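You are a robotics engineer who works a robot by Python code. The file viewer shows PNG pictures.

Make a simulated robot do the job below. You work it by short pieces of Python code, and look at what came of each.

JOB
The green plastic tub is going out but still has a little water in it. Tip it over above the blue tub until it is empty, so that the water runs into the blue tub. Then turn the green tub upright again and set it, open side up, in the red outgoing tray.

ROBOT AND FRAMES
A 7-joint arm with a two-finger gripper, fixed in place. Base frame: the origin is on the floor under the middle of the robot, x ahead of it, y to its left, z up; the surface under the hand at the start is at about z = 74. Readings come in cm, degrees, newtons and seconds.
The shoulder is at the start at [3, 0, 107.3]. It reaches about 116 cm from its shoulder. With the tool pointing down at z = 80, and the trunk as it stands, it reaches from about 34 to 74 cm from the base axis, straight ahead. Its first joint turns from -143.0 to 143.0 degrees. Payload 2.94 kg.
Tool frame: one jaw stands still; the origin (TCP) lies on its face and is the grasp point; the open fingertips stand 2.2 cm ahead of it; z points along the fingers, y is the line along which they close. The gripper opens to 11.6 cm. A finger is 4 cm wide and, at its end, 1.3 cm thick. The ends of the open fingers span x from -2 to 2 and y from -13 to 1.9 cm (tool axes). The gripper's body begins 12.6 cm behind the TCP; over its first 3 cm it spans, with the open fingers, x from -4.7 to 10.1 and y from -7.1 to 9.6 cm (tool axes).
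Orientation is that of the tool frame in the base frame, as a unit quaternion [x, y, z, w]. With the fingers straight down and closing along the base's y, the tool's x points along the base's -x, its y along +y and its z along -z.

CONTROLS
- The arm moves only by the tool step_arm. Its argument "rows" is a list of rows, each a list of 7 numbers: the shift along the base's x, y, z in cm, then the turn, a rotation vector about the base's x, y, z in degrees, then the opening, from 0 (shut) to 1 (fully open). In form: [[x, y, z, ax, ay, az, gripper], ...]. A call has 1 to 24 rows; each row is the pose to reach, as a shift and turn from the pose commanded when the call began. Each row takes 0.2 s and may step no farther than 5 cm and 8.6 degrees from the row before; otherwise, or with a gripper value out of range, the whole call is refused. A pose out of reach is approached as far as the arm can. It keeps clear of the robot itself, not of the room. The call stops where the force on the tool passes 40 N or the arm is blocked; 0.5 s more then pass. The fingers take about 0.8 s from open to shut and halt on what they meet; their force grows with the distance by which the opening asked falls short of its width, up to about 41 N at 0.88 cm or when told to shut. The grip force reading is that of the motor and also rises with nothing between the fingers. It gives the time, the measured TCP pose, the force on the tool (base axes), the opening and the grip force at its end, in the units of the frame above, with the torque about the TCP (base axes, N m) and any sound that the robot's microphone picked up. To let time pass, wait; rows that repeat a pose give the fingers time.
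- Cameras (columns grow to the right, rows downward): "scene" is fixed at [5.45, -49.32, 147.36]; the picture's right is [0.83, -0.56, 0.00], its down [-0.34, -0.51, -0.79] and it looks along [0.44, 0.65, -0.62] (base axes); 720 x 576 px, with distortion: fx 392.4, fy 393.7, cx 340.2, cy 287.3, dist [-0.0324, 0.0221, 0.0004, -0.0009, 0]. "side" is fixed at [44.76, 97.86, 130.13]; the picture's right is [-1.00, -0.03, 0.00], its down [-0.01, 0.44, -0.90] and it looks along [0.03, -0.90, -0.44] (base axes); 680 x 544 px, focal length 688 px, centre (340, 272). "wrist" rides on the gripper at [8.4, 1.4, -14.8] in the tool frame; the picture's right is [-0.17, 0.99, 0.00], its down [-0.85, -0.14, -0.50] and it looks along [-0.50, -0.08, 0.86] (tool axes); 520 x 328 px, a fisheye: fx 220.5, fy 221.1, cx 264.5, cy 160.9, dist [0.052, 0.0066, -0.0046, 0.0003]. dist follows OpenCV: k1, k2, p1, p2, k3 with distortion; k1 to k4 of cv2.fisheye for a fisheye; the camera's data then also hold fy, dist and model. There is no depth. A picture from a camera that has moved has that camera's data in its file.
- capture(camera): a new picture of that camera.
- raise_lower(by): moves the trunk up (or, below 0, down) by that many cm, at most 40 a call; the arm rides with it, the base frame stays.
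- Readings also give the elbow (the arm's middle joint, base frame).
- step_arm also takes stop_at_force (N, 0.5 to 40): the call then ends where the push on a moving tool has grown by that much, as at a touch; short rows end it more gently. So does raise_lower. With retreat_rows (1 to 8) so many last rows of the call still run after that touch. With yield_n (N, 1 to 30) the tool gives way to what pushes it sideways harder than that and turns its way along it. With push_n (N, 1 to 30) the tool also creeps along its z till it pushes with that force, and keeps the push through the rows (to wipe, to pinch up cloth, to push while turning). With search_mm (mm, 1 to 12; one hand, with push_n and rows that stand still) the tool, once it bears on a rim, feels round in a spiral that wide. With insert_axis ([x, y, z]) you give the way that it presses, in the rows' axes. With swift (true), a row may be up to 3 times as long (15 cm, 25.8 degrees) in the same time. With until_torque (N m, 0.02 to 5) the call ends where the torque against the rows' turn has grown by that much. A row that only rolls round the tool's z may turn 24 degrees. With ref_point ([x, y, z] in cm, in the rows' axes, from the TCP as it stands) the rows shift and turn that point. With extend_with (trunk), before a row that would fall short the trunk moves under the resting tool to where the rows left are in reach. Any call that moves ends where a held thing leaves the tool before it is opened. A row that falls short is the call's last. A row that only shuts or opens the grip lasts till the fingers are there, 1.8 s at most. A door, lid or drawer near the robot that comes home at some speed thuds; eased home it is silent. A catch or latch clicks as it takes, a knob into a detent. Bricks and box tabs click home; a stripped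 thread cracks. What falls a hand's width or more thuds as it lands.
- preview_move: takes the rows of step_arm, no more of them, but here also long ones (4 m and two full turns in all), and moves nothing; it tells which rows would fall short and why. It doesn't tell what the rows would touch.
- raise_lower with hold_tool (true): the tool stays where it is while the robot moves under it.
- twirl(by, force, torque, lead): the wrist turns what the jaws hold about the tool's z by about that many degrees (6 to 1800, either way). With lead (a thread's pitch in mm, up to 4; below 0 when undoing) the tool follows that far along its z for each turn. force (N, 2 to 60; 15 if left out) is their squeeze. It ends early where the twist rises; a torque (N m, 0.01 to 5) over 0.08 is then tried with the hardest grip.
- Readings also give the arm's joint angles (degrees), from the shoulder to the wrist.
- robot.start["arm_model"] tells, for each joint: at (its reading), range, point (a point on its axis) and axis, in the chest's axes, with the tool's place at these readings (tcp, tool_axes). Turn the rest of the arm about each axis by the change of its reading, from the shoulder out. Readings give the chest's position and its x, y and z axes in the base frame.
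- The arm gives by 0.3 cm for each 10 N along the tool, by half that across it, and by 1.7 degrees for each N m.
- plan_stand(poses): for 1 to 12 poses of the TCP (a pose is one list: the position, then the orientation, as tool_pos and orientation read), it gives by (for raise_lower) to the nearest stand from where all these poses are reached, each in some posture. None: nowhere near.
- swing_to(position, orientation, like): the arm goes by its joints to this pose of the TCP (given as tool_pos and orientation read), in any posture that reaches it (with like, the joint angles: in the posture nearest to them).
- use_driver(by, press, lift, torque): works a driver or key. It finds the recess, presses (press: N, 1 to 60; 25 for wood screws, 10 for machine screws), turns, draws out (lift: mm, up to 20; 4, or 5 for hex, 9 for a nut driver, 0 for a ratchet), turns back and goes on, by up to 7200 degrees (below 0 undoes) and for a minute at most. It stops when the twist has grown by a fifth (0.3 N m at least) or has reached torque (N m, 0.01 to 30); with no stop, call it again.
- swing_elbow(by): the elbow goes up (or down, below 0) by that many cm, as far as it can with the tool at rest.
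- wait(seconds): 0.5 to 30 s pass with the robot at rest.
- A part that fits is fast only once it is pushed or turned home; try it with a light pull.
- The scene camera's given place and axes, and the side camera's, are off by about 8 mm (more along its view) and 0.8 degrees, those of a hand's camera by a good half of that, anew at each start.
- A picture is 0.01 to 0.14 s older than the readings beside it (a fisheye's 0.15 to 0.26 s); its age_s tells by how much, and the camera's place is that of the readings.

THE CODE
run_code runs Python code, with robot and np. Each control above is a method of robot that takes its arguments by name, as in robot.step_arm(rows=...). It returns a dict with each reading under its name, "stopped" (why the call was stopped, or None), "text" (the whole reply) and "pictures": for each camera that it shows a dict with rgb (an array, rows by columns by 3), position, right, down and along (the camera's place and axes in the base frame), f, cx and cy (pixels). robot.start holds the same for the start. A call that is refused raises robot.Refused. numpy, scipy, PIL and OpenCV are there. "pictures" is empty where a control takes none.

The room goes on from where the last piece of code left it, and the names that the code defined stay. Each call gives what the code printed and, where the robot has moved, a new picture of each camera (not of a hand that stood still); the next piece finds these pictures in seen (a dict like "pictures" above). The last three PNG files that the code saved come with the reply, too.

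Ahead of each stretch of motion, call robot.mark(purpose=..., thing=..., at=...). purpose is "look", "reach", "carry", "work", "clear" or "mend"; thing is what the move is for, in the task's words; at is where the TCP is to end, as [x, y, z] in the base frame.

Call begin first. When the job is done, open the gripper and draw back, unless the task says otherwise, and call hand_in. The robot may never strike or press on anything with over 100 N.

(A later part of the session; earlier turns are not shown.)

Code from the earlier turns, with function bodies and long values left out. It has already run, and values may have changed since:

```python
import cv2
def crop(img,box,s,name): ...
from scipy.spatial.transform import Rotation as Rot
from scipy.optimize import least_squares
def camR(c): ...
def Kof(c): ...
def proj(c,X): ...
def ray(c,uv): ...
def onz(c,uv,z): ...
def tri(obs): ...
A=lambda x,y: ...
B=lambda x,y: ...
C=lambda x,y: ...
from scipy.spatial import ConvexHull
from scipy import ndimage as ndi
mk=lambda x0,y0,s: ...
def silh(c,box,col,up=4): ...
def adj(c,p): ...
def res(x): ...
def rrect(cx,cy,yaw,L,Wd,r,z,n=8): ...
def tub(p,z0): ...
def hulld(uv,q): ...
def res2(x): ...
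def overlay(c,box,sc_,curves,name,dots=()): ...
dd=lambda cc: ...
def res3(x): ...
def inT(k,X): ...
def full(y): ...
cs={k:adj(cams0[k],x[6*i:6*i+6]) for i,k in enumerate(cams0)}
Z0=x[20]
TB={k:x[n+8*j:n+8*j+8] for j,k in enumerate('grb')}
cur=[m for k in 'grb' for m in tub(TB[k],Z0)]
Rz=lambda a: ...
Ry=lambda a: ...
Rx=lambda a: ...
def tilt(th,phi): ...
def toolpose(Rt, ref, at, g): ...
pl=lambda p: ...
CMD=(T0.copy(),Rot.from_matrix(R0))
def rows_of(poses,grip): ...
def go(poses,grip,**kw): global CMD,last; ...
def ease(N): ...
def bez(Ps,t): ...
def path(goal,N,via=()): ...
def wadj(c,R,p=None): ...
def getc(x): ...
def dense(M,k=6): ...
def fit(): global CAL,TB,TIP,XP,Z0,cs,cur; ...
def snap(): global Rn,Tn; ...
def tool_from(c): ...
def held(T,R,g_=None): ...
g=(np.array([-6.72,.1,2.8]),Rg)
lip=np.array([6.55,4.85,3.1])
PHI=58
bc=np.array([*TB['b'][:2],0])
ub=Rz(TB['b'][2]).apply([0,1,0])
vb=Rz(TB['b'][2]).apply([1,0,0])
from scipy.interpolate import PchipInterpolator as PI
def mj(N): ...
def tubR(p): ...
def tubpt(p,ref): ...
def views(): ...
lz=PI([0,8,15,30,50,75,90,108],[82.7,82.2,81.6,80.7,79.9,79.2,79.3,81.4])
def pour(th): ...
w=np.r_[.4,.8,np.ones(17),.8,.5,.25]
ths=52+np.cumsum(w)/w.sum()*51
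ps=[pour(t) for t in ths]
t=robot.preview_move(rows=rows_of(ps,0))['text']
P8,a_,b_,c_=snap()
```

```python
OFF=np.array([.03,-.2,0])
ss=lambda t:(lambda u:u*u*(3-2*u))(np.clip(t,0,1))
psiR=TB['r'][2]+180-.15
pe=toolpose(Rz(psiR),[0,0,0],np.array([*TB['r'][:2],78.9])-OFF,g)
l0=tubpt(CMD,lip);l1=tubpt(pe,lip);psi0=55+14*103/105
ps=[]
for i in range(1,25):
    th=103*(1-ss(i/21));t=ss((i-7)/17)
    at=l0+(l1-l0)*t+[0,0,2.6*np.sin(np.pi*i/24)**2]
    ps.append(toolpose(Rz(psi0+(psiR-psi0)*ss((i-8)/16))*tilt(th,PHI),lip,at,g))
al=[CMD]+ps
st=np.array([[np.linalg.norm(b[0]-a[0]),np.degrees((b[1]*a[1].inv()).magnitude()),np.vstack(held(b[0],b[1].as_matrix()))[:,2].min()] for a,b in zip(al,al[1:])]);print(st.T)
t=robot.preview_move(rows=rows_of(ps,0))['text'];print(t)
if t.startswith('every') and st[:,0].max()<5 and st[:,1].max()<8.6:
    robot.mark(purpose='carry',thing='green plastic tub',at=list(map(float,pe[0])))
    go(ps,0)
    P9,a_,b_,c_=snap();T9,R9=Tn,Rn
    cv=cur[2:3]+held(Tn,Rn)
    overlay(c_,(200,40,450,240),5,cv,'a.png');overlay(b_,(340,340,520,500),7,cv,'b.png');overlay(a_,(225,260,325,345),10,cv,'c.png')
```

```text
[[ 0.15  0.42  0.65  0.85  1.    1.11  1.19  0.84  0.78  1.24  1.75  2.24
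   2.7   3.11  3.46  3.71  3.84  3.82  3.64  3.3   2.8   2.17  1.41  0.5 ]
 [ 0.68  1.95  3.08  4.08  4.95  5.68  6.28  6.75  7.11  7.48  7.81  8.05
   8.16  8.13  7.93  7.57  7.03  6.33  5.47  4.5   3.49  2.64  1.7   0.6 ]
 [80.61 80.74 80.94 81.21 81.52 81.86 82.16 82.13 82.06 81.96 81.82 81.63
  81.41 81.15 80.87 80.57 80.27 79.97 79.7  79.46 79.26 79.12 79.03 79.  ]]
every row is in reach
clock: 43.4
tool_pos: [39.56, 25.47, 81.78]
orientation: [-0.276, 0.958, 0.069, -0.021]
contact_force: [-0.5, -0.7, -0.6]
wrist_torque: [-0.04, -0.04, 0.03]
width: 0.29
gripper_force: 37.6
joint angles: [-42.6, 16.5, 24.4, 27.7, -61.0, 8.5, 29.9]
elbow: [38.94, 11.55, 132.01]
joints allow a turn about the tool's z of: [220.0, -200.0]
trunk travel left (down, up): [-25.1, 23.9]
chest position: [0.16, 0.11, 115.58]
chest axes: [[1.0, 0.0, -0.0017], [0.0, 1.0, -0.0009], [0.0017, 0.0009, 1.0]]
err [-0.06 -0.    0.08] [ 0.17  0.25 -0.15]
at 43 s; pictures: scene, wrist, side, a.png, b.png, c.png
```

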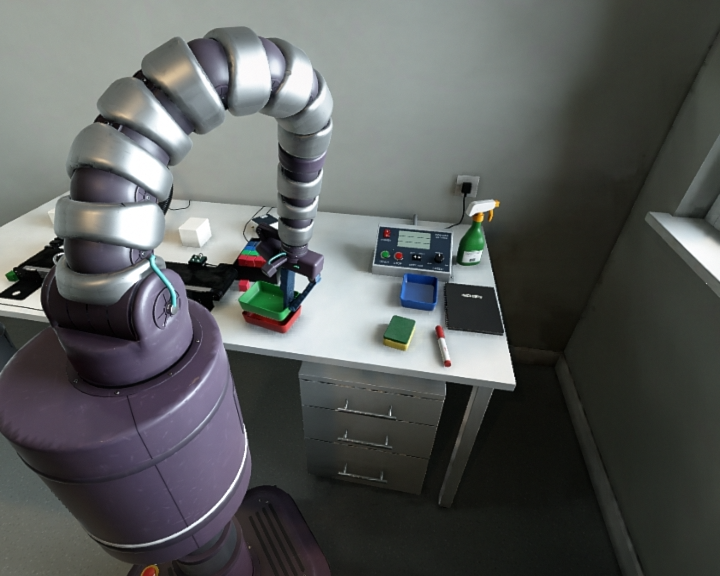

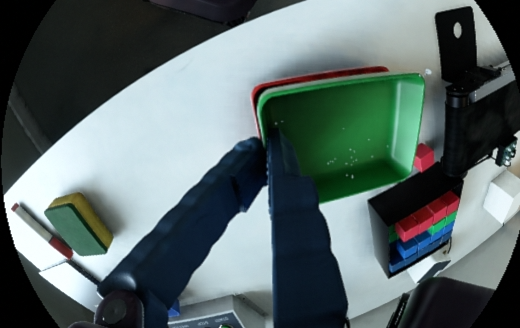

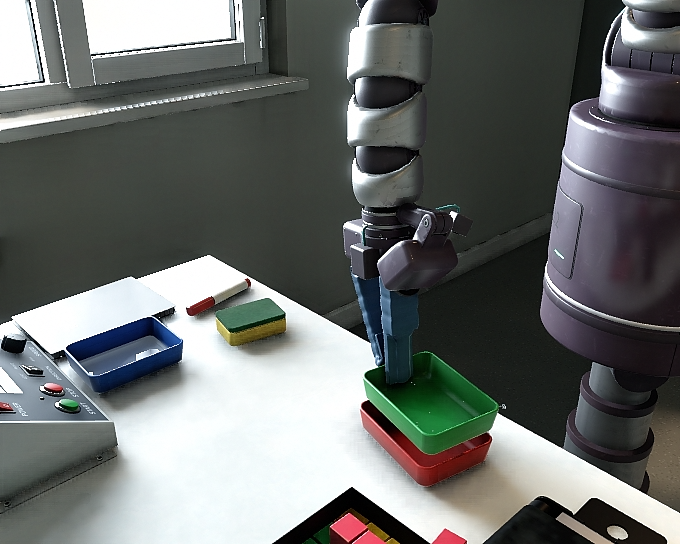

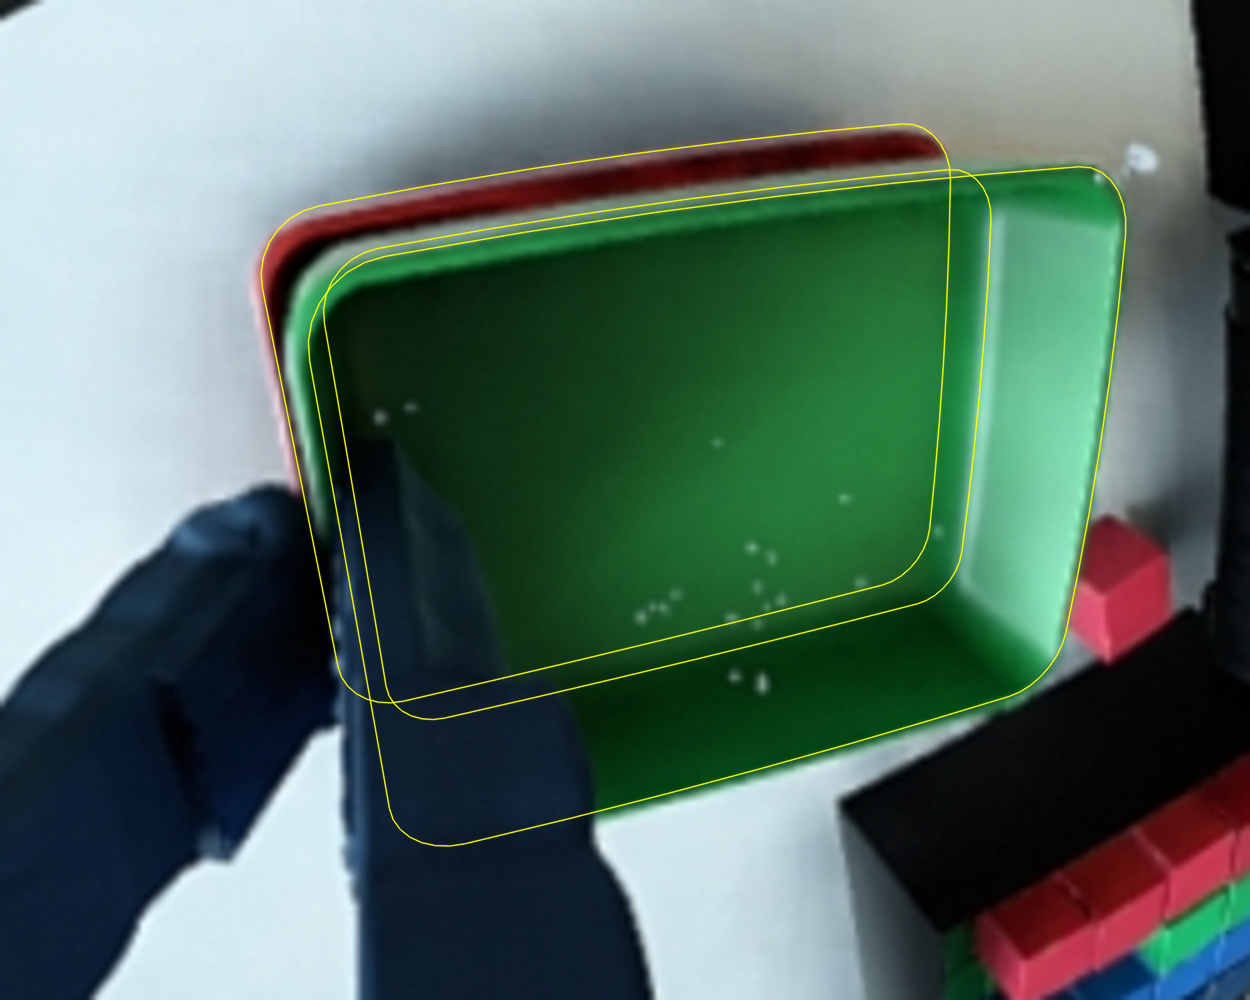

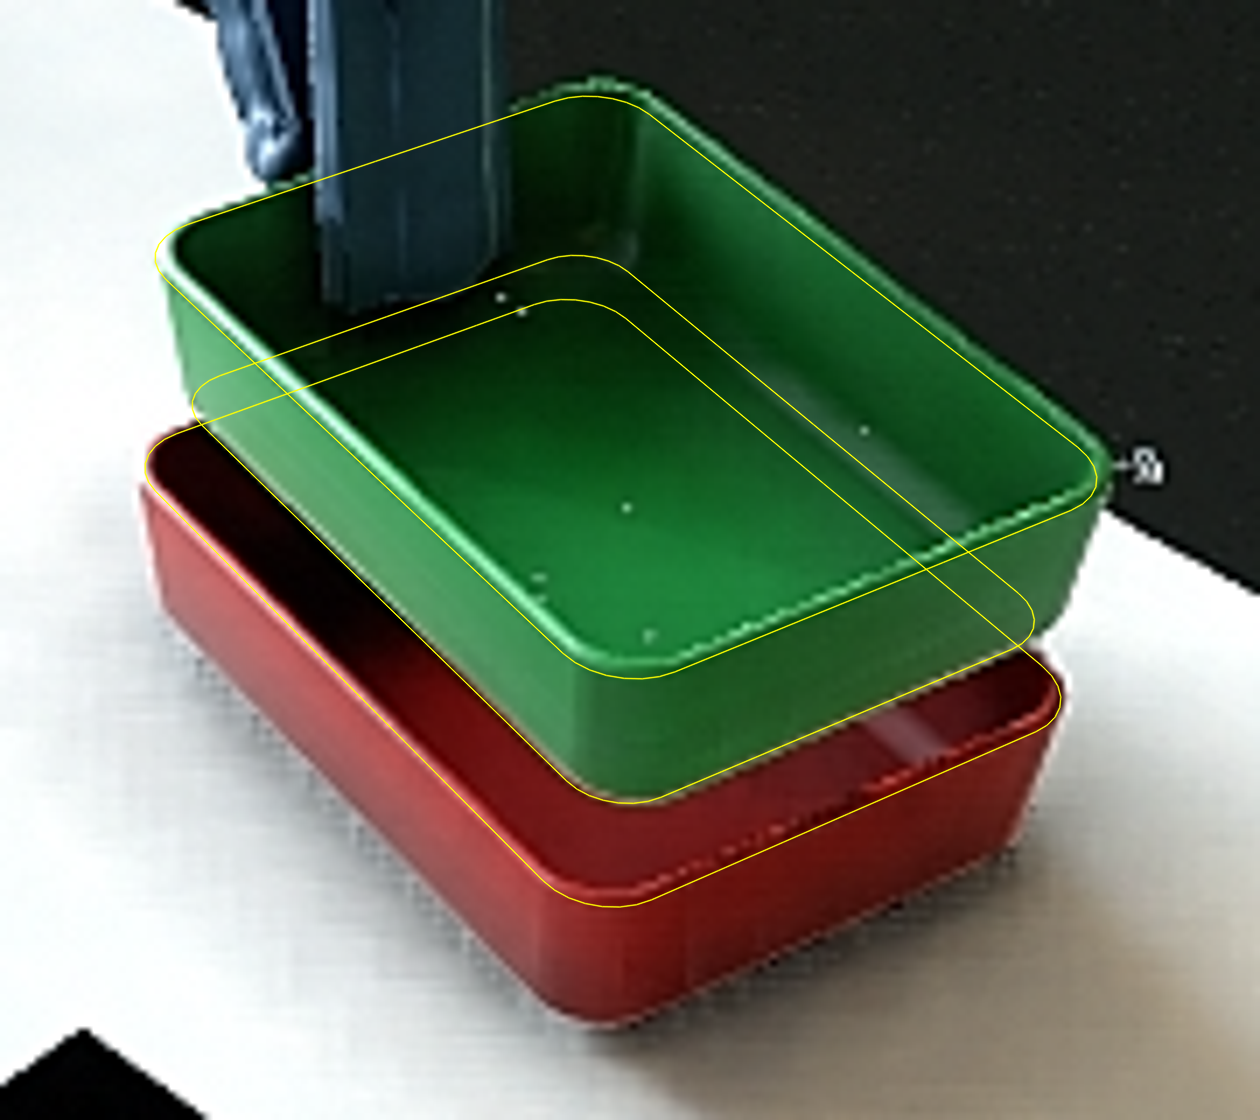

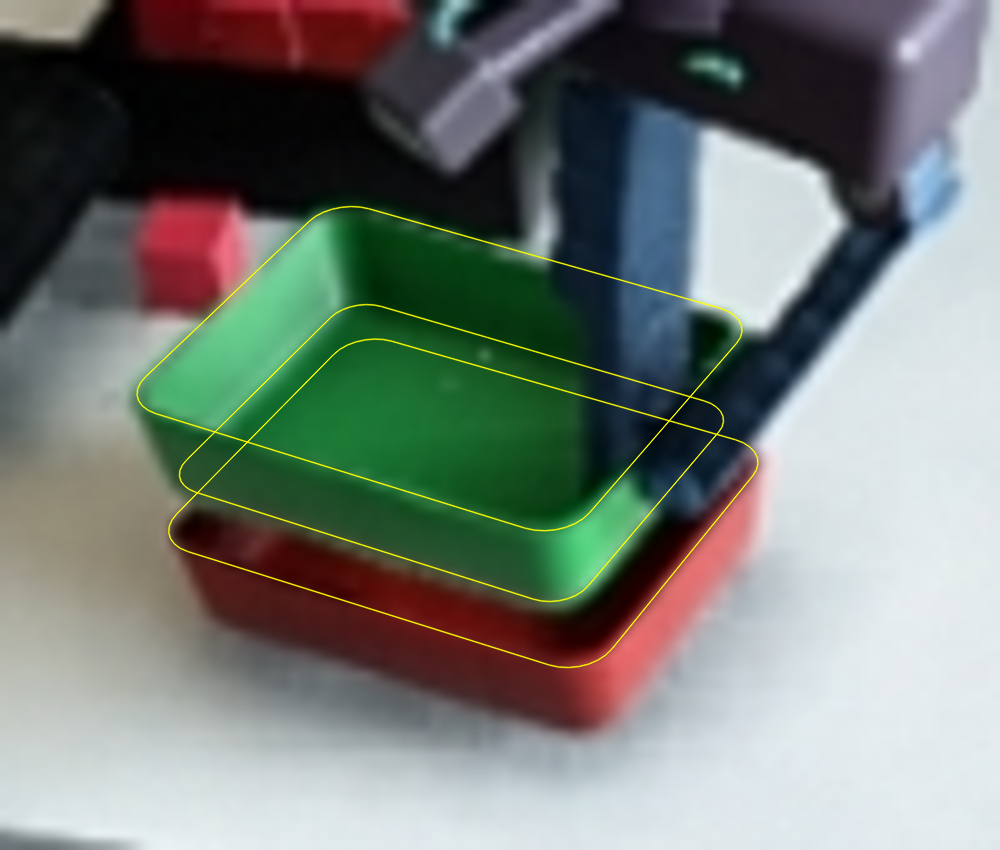

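```python
def edges(c,M,step=2.0,rng=3.5):
    uv=proj(c,M);h=uv[ConvexHull(uv).vertices];h=np.vstack([h,h[:1]]);d=np.r_[0,np.cumsum(np.linalg.norm(np.diff(h,axis=0),axis=1))]
    f=lambda t:np.array([np.interp(t%d[-1],d,h[:,0]),np.interp(t%d[-1],d,h[:,1])]);out=[]
    im=ndi.gaussian_filter(c['rgb'].astype(float),(.6,.6,0));u=np.arange(-rng,rng+.01,.1)
    for t in np.arange(0,d[-1],step):
        p=f(t);tg=f(t+1)-f(t-1);tg/=np.linalg.norm(tg);nn=np.array([tg[1],-tg[0]])
        q=(p+u[:,None]*nn).astype(np.float32)
        pr=cv2.remap(im.astype(np.float32),q[None,:,0],q[None,:,1],cv2.INTER_CUBIC)[0]
        gr=np.linalg.norm(ndi.gaussian_filter1d(pr,4,axis=0,order=1,mode='nearest'),axis=1);k=gr.argmax()
        if 5<k<len(u)-6 and gr[k]>1.2: out.append(q[k])
    return np.array(out)
def posed(p,sh):
    R=(Rz(p[3])*Ry(p[4])*Rx(p[5]));return [R.apply(dense(m))+p[:3] for m in tub(np.r_[0,0,0,sh],0)]
sh0=TB['r'][3:];pg0=np.r_[tubpt((T9,Rot.from_matrix(R9)),[0,0,0])+[-.15,-.2,0],psiR,0,0];pr0=np.r_[TB['r'][:2],Z0,psiR,0,0]
Q=mk(340,340,7);U=mk(225,260,10)
eg_s=edges(b_,np.vstack(posed(pg0,sh0)));eg_s=eg_s[~((eg_s[:,0]>372)&(eg_s[:,0]<416)&(eg_s[:,1]<372))]
eg_c=edges(a_,np.vstack(posed(pg0,sh0)),rng=2.5);eg_c=eg_c[~((eg_c[:,0]>278)&(eg_c[:,1]<313))]
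er_s=edges(cs['sd'],np.vstack(posed(pr0,sh0)));er_c=edges(cs['sc'],np.vstack(posed(pr0,sh0)),rng=2.5)
rg=np.array([Q(200,300),Q(400,487),Q(560,641),Q(640,668),Q(760,626),Q(900,570),Q(1060,507)])
rr=np.array([Q(200,537),Q(400,731),Q(540,869),Q(615,899),Q(730,857),Q(900,785),Q(1020,732)])
def f(x):
    sh=x[12:17];Gm=posed(x[:6],sh);Rm=posed(x[6:12],sh);r=[]
    for c,M,q,b in[(b_,Gm,eg_s,x[17]),(a_,Gm,eg_c,x[18]),(b_,Rm,er_s,x[19]),(a_,Rm,er_c,x[20])]: r+=list((hulld(proj(c,np.vstack(M)),q)-b)/.7)
    r+=list(hulld(proj(b_,Gm[0]),rg)/.4)+list(hulld(proj(b_,Rm[0]),rr)/.4)
    return np.r_[r,x[4:6]/.6,x[10:12]/.05,(x[8]-Z0+.1)/.1,x[17:]/.2]
so=least_squares(f,np.r_[pg0,pr0,sh0,0,0,0,0],max_nfev=30);so=least_squares(f,so.x,loss='soft_l1',max_nfev=30);x=so.x
print(x[:6],x[6:12],x[12:],'\ngreen-red',x[:6]-x[6:12]);FG,FR,SH=x[:6],x[6:12],x[12:17]
cv=posed(FG,SH)+posed(FR,SH)
overlay(b_,(340,340,520,500),7,cv,'b.png',[eg_s,er_s]);overlay(a_,(225,260,325,345),10,cv,'c.png',[eg_c,er_c])
```

```text
[ 35.83  31.06  79.12 121.92  -0.45   0.66] [ 36.15  30.96  74.52 122.76  -0.01  -0.01] [13.88 10.41  3.07  0.35  1.27  0.17  0.16 -0.2  -0.23] 
green-red [-0.31  0.1   4.6  -0.83 -0.45  0.67]
at 43 s; pictures: b.png, c.png
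```

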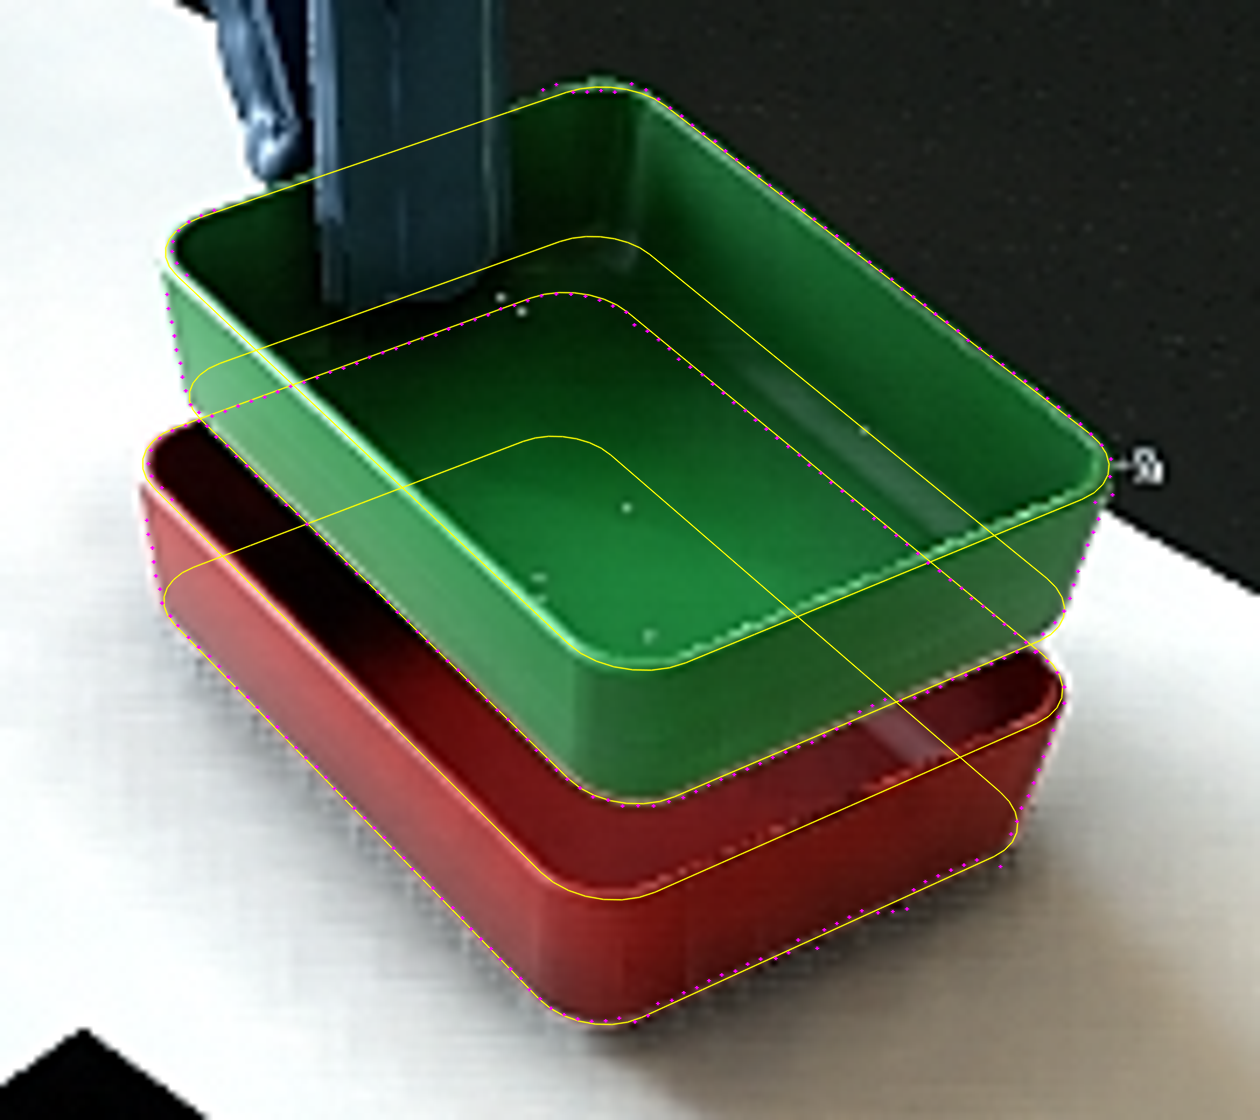

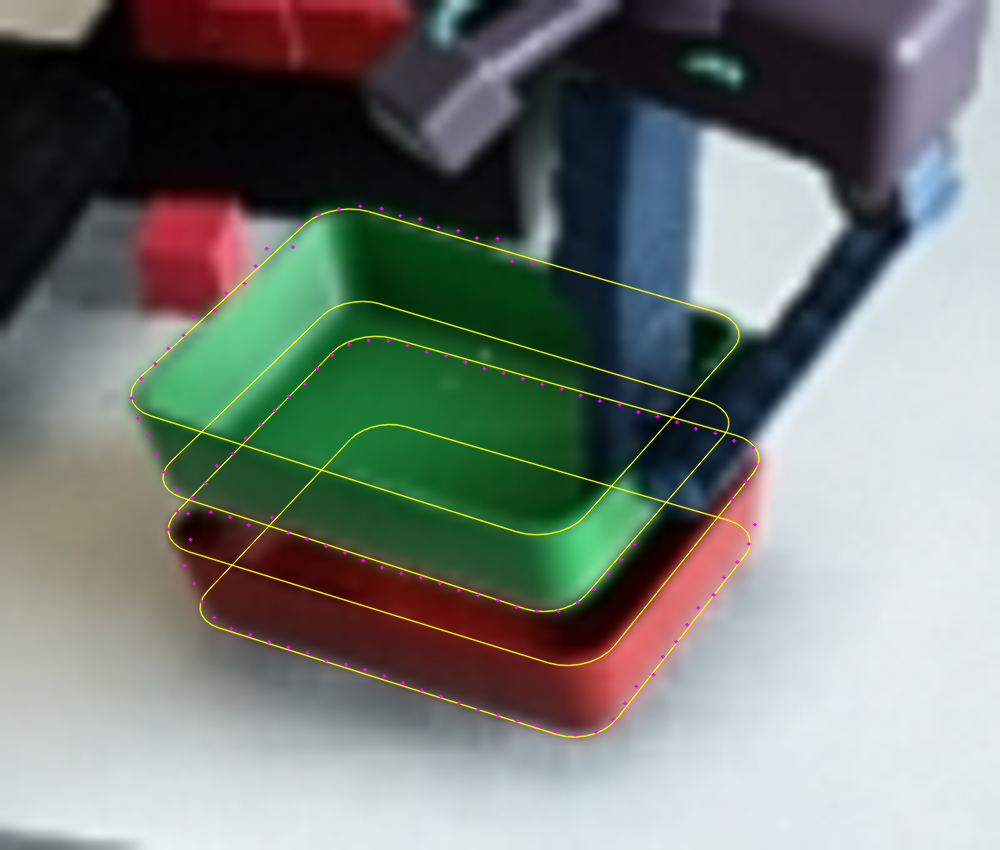

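```python
c0=tubpt(CMD,[0,0,0])
dz=[.3,.7,1.05,1.3,1.5,1.7,1.9,2.1,2.3,2.45,2.6,2.75,2.9,3.05,3.2]
ps=[toolpose(Rz(psiR+.6*min(1,d/1.))*Rx(-.3*min(1,d))*Ry(.2*min(1,d)),[0,0,0],c0+np.array([.25,-.12,0])*min(1,d/1.)-[0,0,d],g) for d in dz]
robot.mark(purpose='carry',thing='green plastic tub',at=list(map(float,ps[-1][0])))
go(ps,0,stop_at_force=2.5)
P10,a_,b_,c_=snap()
def v2():
    crop(c_['rgb'],(200,40,450,240),5,'a.png');crop(b_['rgb'],(340,340,520,500),7,'b.png');crop(a_['rgb'],(225,260,325,345),10,'c.png')
v2()
```

```text
clock: 45.8
tool_pos: [39.86, 25.1, 79.8]
orientation: [-0.283, 0.957, 0.068, -0.016]
contact_force: [-0.2, -0.3, -0.6]
wrist_torque: [0.01, -0.02, 0.01]
width: 0.29
gripper_force: 37.4
joint angles: [-42.9, 17.7, 24.1, 27.3, -61.2, 7.5, 28.9]
elbow: [39.54, 12.45, 130.42]
joints allow a turn about the tool's z of: [230.0, -200.0]
trunk travel left (down, up): [-25.1, 23.9]
chest position: [0.17, 0.12, 115.58]
chest axes: [[1.0, 0.0, -0.0017], [0.0, 1.0, -0.0009], [0.0017, 0.0009, 1.0]]
stopped in row 10: the force on the tool changed by as much as was asked; the commanded pose now lies on the row's line, as far along as the tool got
err [-0.05 -0.29  1.28] [ 0.25 -0.02  0.01]
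at 46 s; pictures: scene, wrist, side, a.png, b.png, c.png
```

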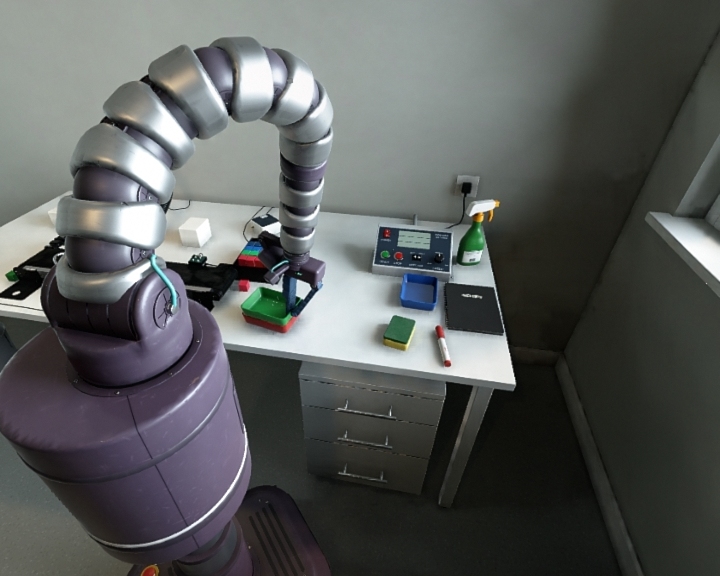

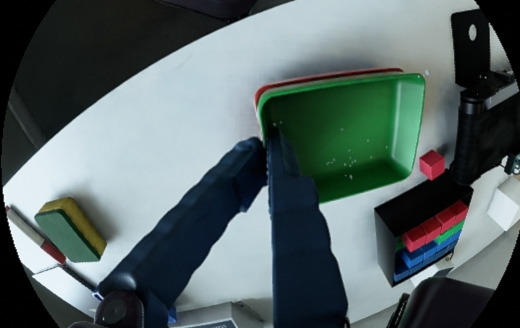

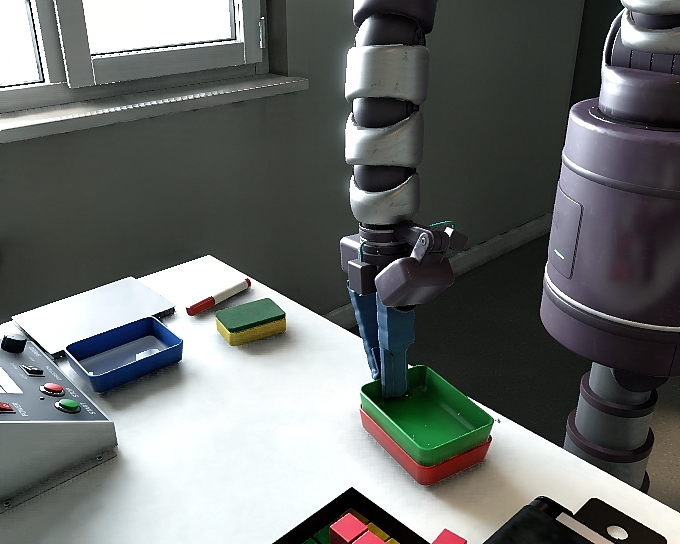

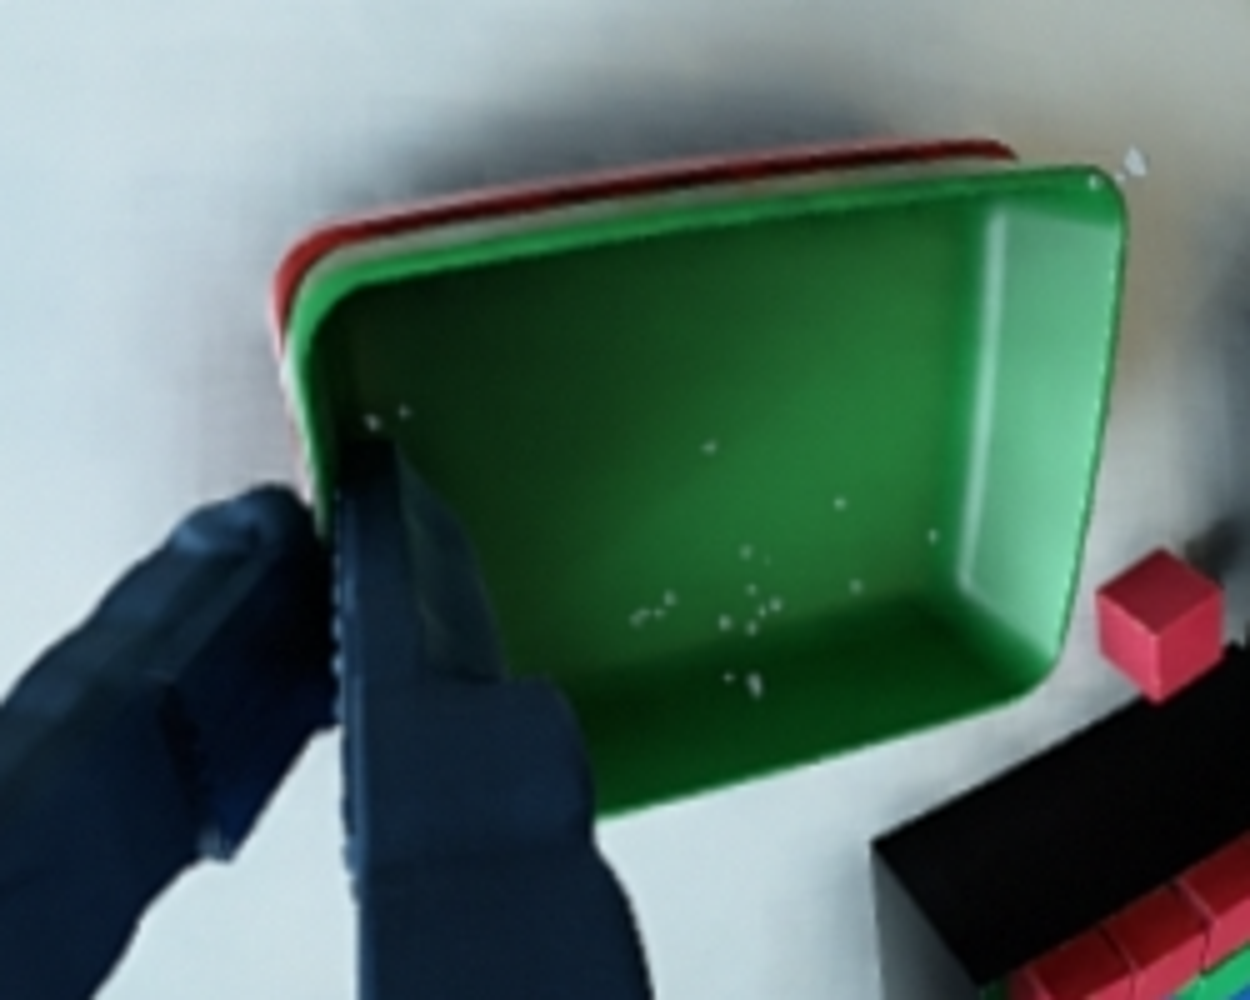

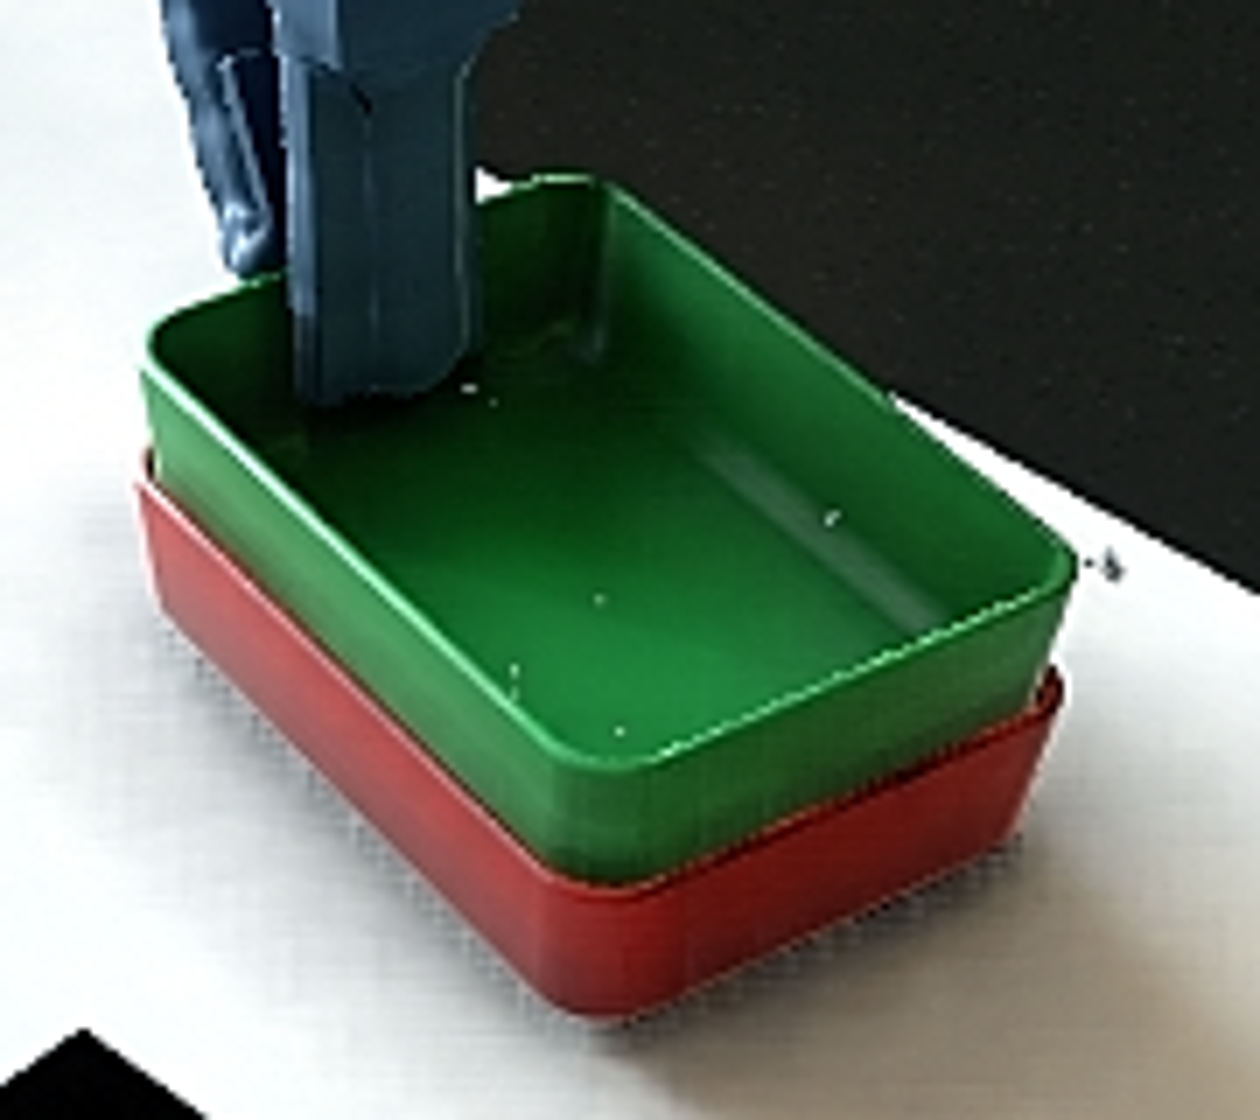

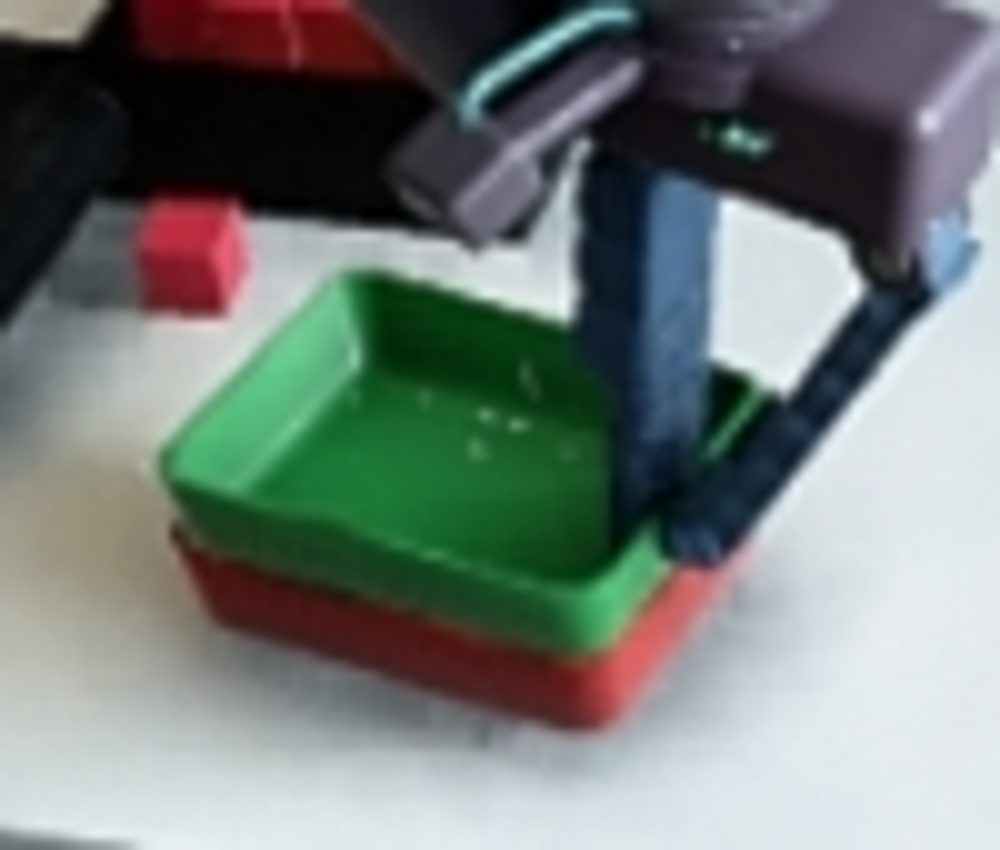

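```python
print(tool_from(P10['wrist'])[0],tool_from(P9['wrist'])[0])
def fit2(pg,pr,rg,rr,hand=True):
    eg_s=edges(b_,np.vstack(posed(pg,SH)+posed(pr,SH)));eg_c=edges(a_,np.vstack(posed(pg,SH)+posed(pr,SH)),rng=2.5)
    if hand:
        eg_s=eg_s[~((eg_s[:,0]>370)&(eg_s[:,0]<412)&(eg_s[:,1]<385))];eg_c=eg_c[~((eg_c[:,0]>280)&(eg_c[:,1]<316))]
    def f(x):
        Gm=posed(x[:6],SH);Rm=posed(x[6:12],SH);r=[]
        for c,q,b in[(b_,eg_s,x[12]),(a_,eg_c,x[13])]: r+=list((np.minimum(hulld(proj(c,np.vstack(Gm)),q),hulld(proj(c,np.vstack(Rm)),q))-b)/.7)
        r+=list(hulld(proj(b_,Gm[0]),rg)/.4)+list(hulld(proj(b_,Rm[0]),rr)/.4)
        return np.r_[r,x[4:6]/2,x[10:12]/.05,(x[8]-FR[2])/.02,(x[12:]+.2)/.2]
    so=least_squares(f,np.r_[pg,pr,0,0],max_nfev=30);so=least_squares(f,so.x,loss='soft_l1',max_nfev=30);x=so.x
    print(x[:6],x[6:12],x[12:],'\ngreen-red',Rz(-psiR).apply(x[:3]-x[6:9]),x[3:6]-x[9:12],'red moved',Rz(-psiR).apply(x[6:9]-FR[:3]),x[9]-FR[3])
    cv=posed(x[:6],SH)+posed(x[6:12],SH)
    overlay(b_,(340,340,520,500),7,cv,'b.png',[eg_s]);overlay(a_,(225,260,325,345),10,cv,'c.png',[eg_c]);overlay(c_,(200,40,450,240),5,cv[:3],'a.png');return x
x=fit2(FG+[.25,-.3,-2,.7,0,0],FR,np.array([Q(200,423),Q(400,612),Q(540,748),Q(610,772),Q(730,733),Q(900,663),Q(1030,608)]),np.array([Q(200,537),Q(400,731),Q(540,867),Q(610,896),Q(730,853),Q(900,781),Q(1020,728)]))
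```

```text
[39.97 25.19 79.62] [39.65 25.39 81.82]
[ 36.14  31.01  77.06 122.96  -0.55   0.78] [ 36.19  30.85  74.53 123.16   0.    -0.  ] [ 0.04 -0.34] 
green-red [ 0.15 -0.04  2.53] [-0.19 -0.56  0.78] red moved [-0.11  0.03  0.01] 0.39650061880279
at 46 s; pictures: b.png, c.png, a.png
```

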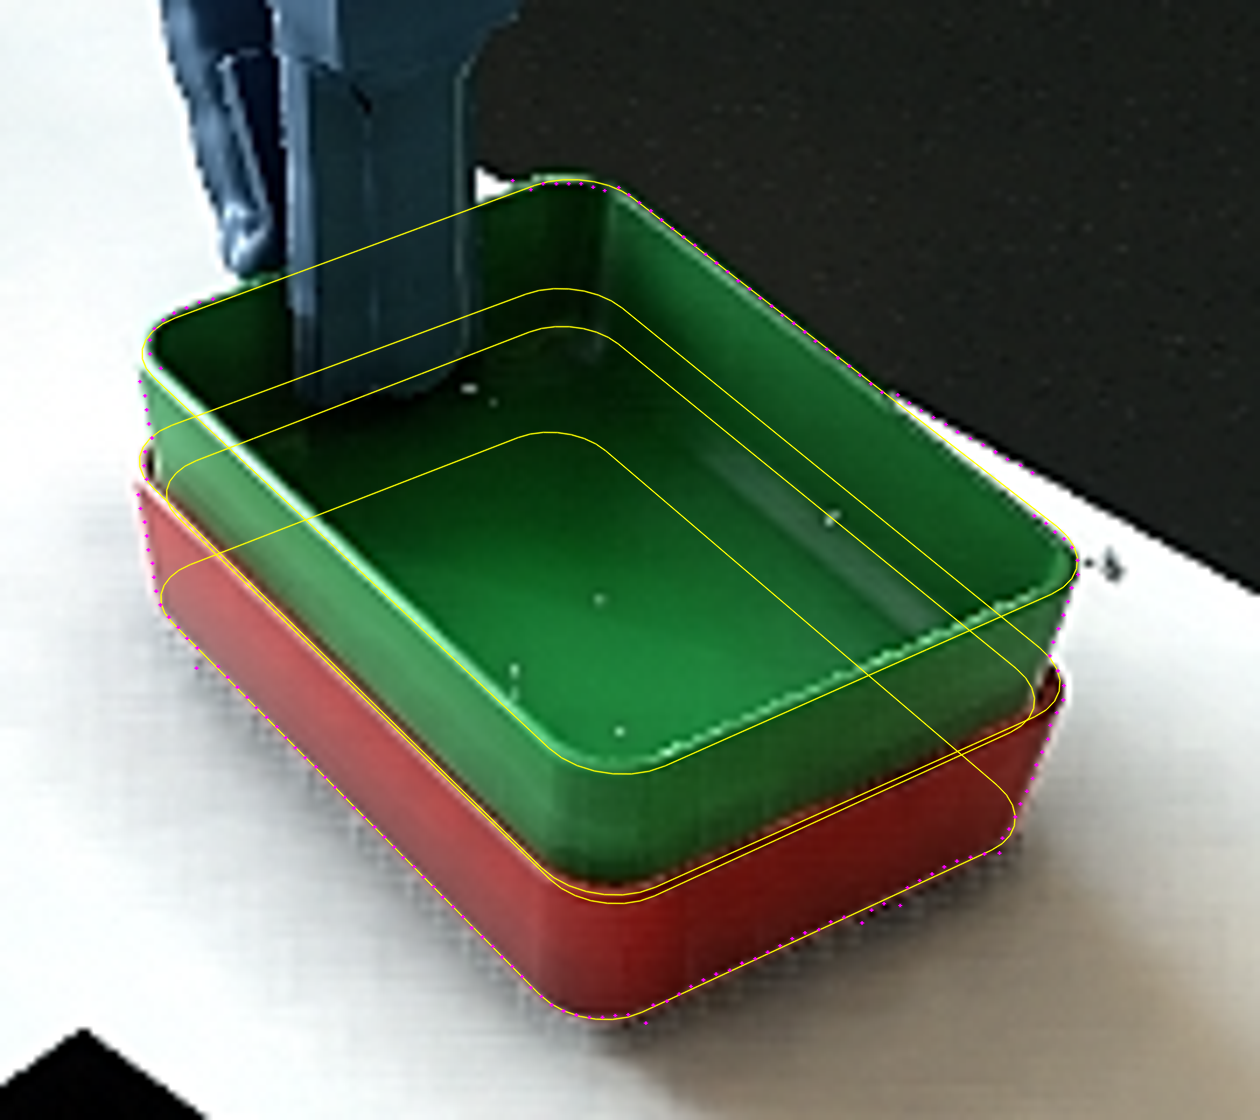

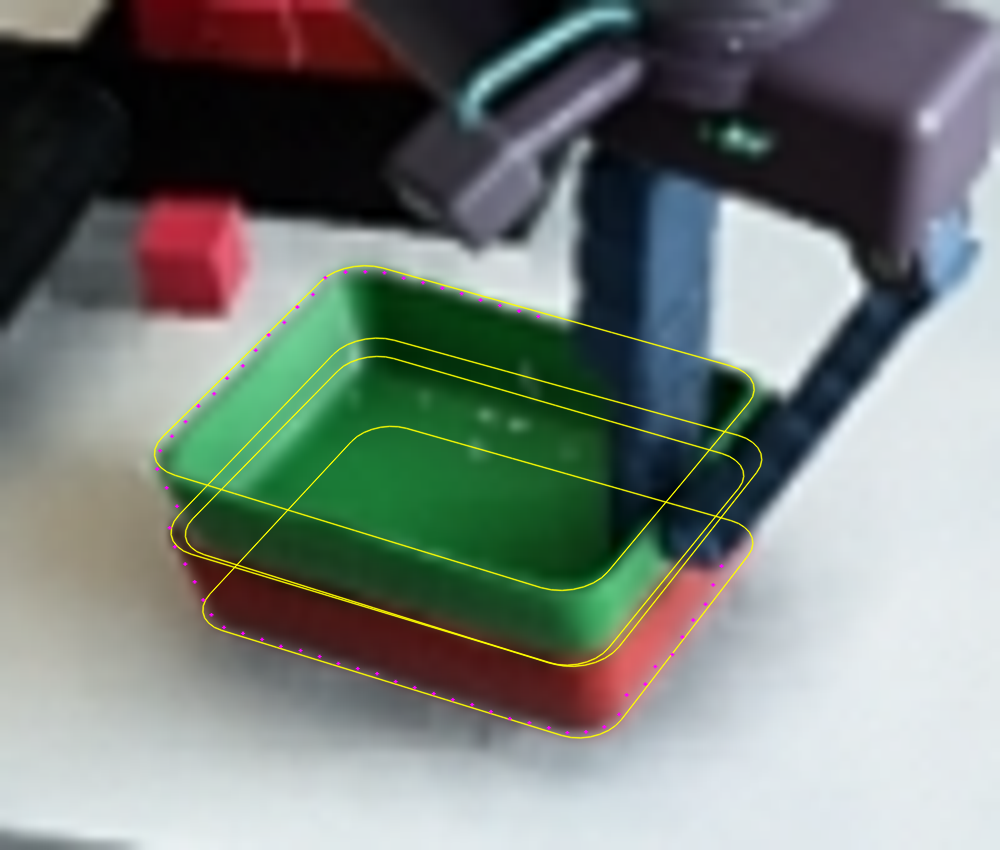

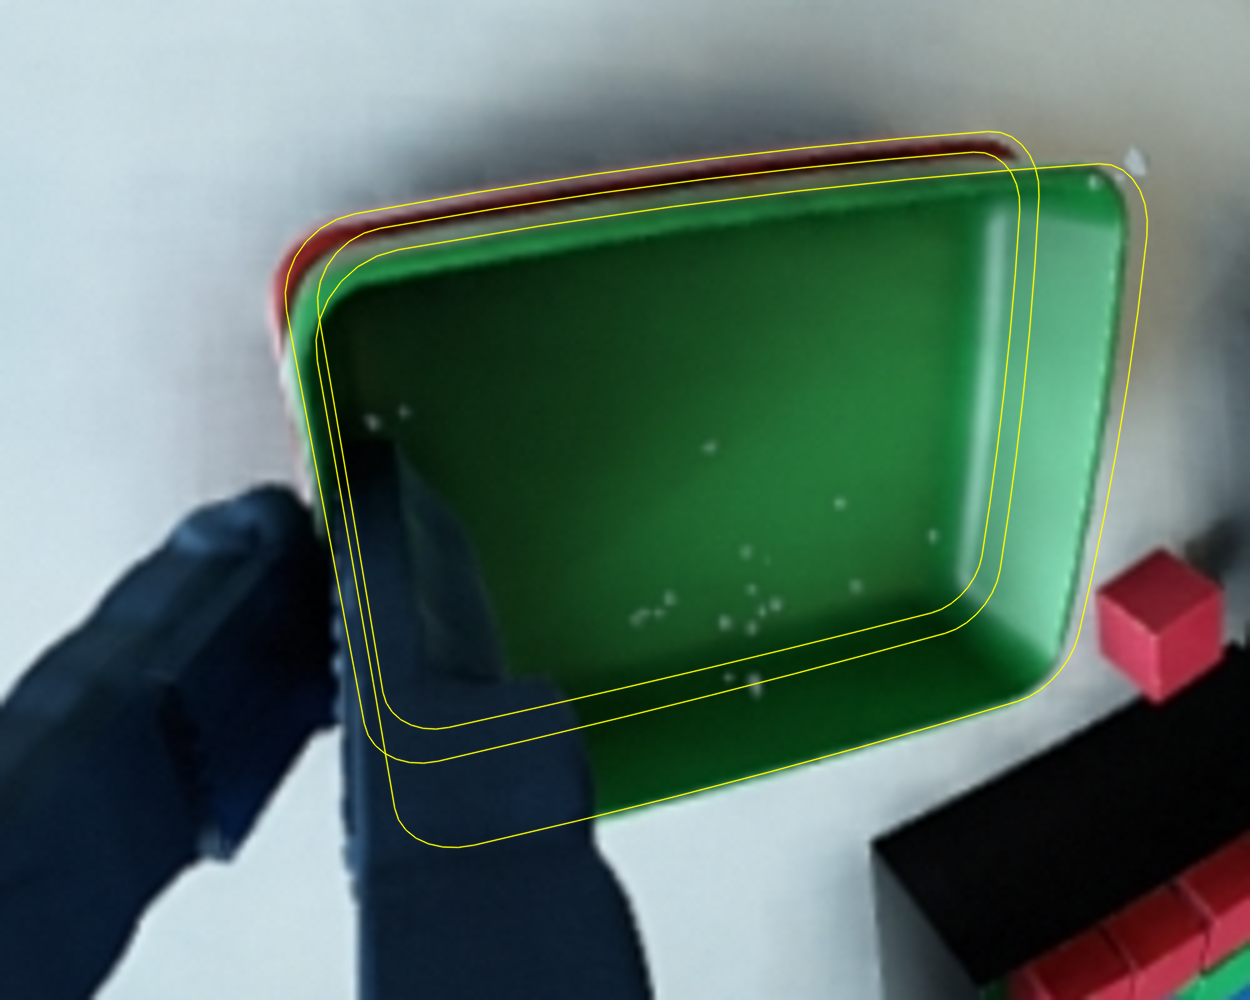

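```python
ps=[(CMD[0]-[0,0,d],CMD[1]) for d in np.arange(1,11)*.1]
robot.mark(purpose='carry',thing='green plastic tub',at=list(map(float,ps[-1][0])))
go(ps,0,stop_at_force=6)
P11,a_,b_,c_=snap();v2();print(tool_from(P11['wrist'])[0])
```

```text
clock: 47.0
tool_pos: [39.89, 25.1, 79.77]
orientation: [-0.283, 0.957, 0.068, -0.016]
contact_force: [0.6, 0.5, 0.2]
wrist_torque: [0.04, 0.03, 0.01]
width: 0.29
gripper_force: 37.7
joint angles: [-43.0, 17.7, 24.2, 27.3, -61.1, 7.5, 28.7]
elbow: [39.54, 12.45, 130.42]
joints allow a turn about the tool's z of: [230.0, -200.0]
trunk travel left (down, up): [-25.1, 23.9]
chest position: [0.17, 0.12, 115.58]
chest axes: [[1.0, 0.0, -0.0017], [0.0, 1.0, -0.0009], [0.0017, 0.0009, 1.0]]
stopped in row 3: the force on the tool changed by as much as was asked; the commanded pose now lies on the row's line, as far along as the tool got
err [0.03 0.   0.97] [0. 0. 0.]
[40.   25.2  79.59]
at 47 s; pictures: scene, wrist, side, a.png, b.png, c.png
```

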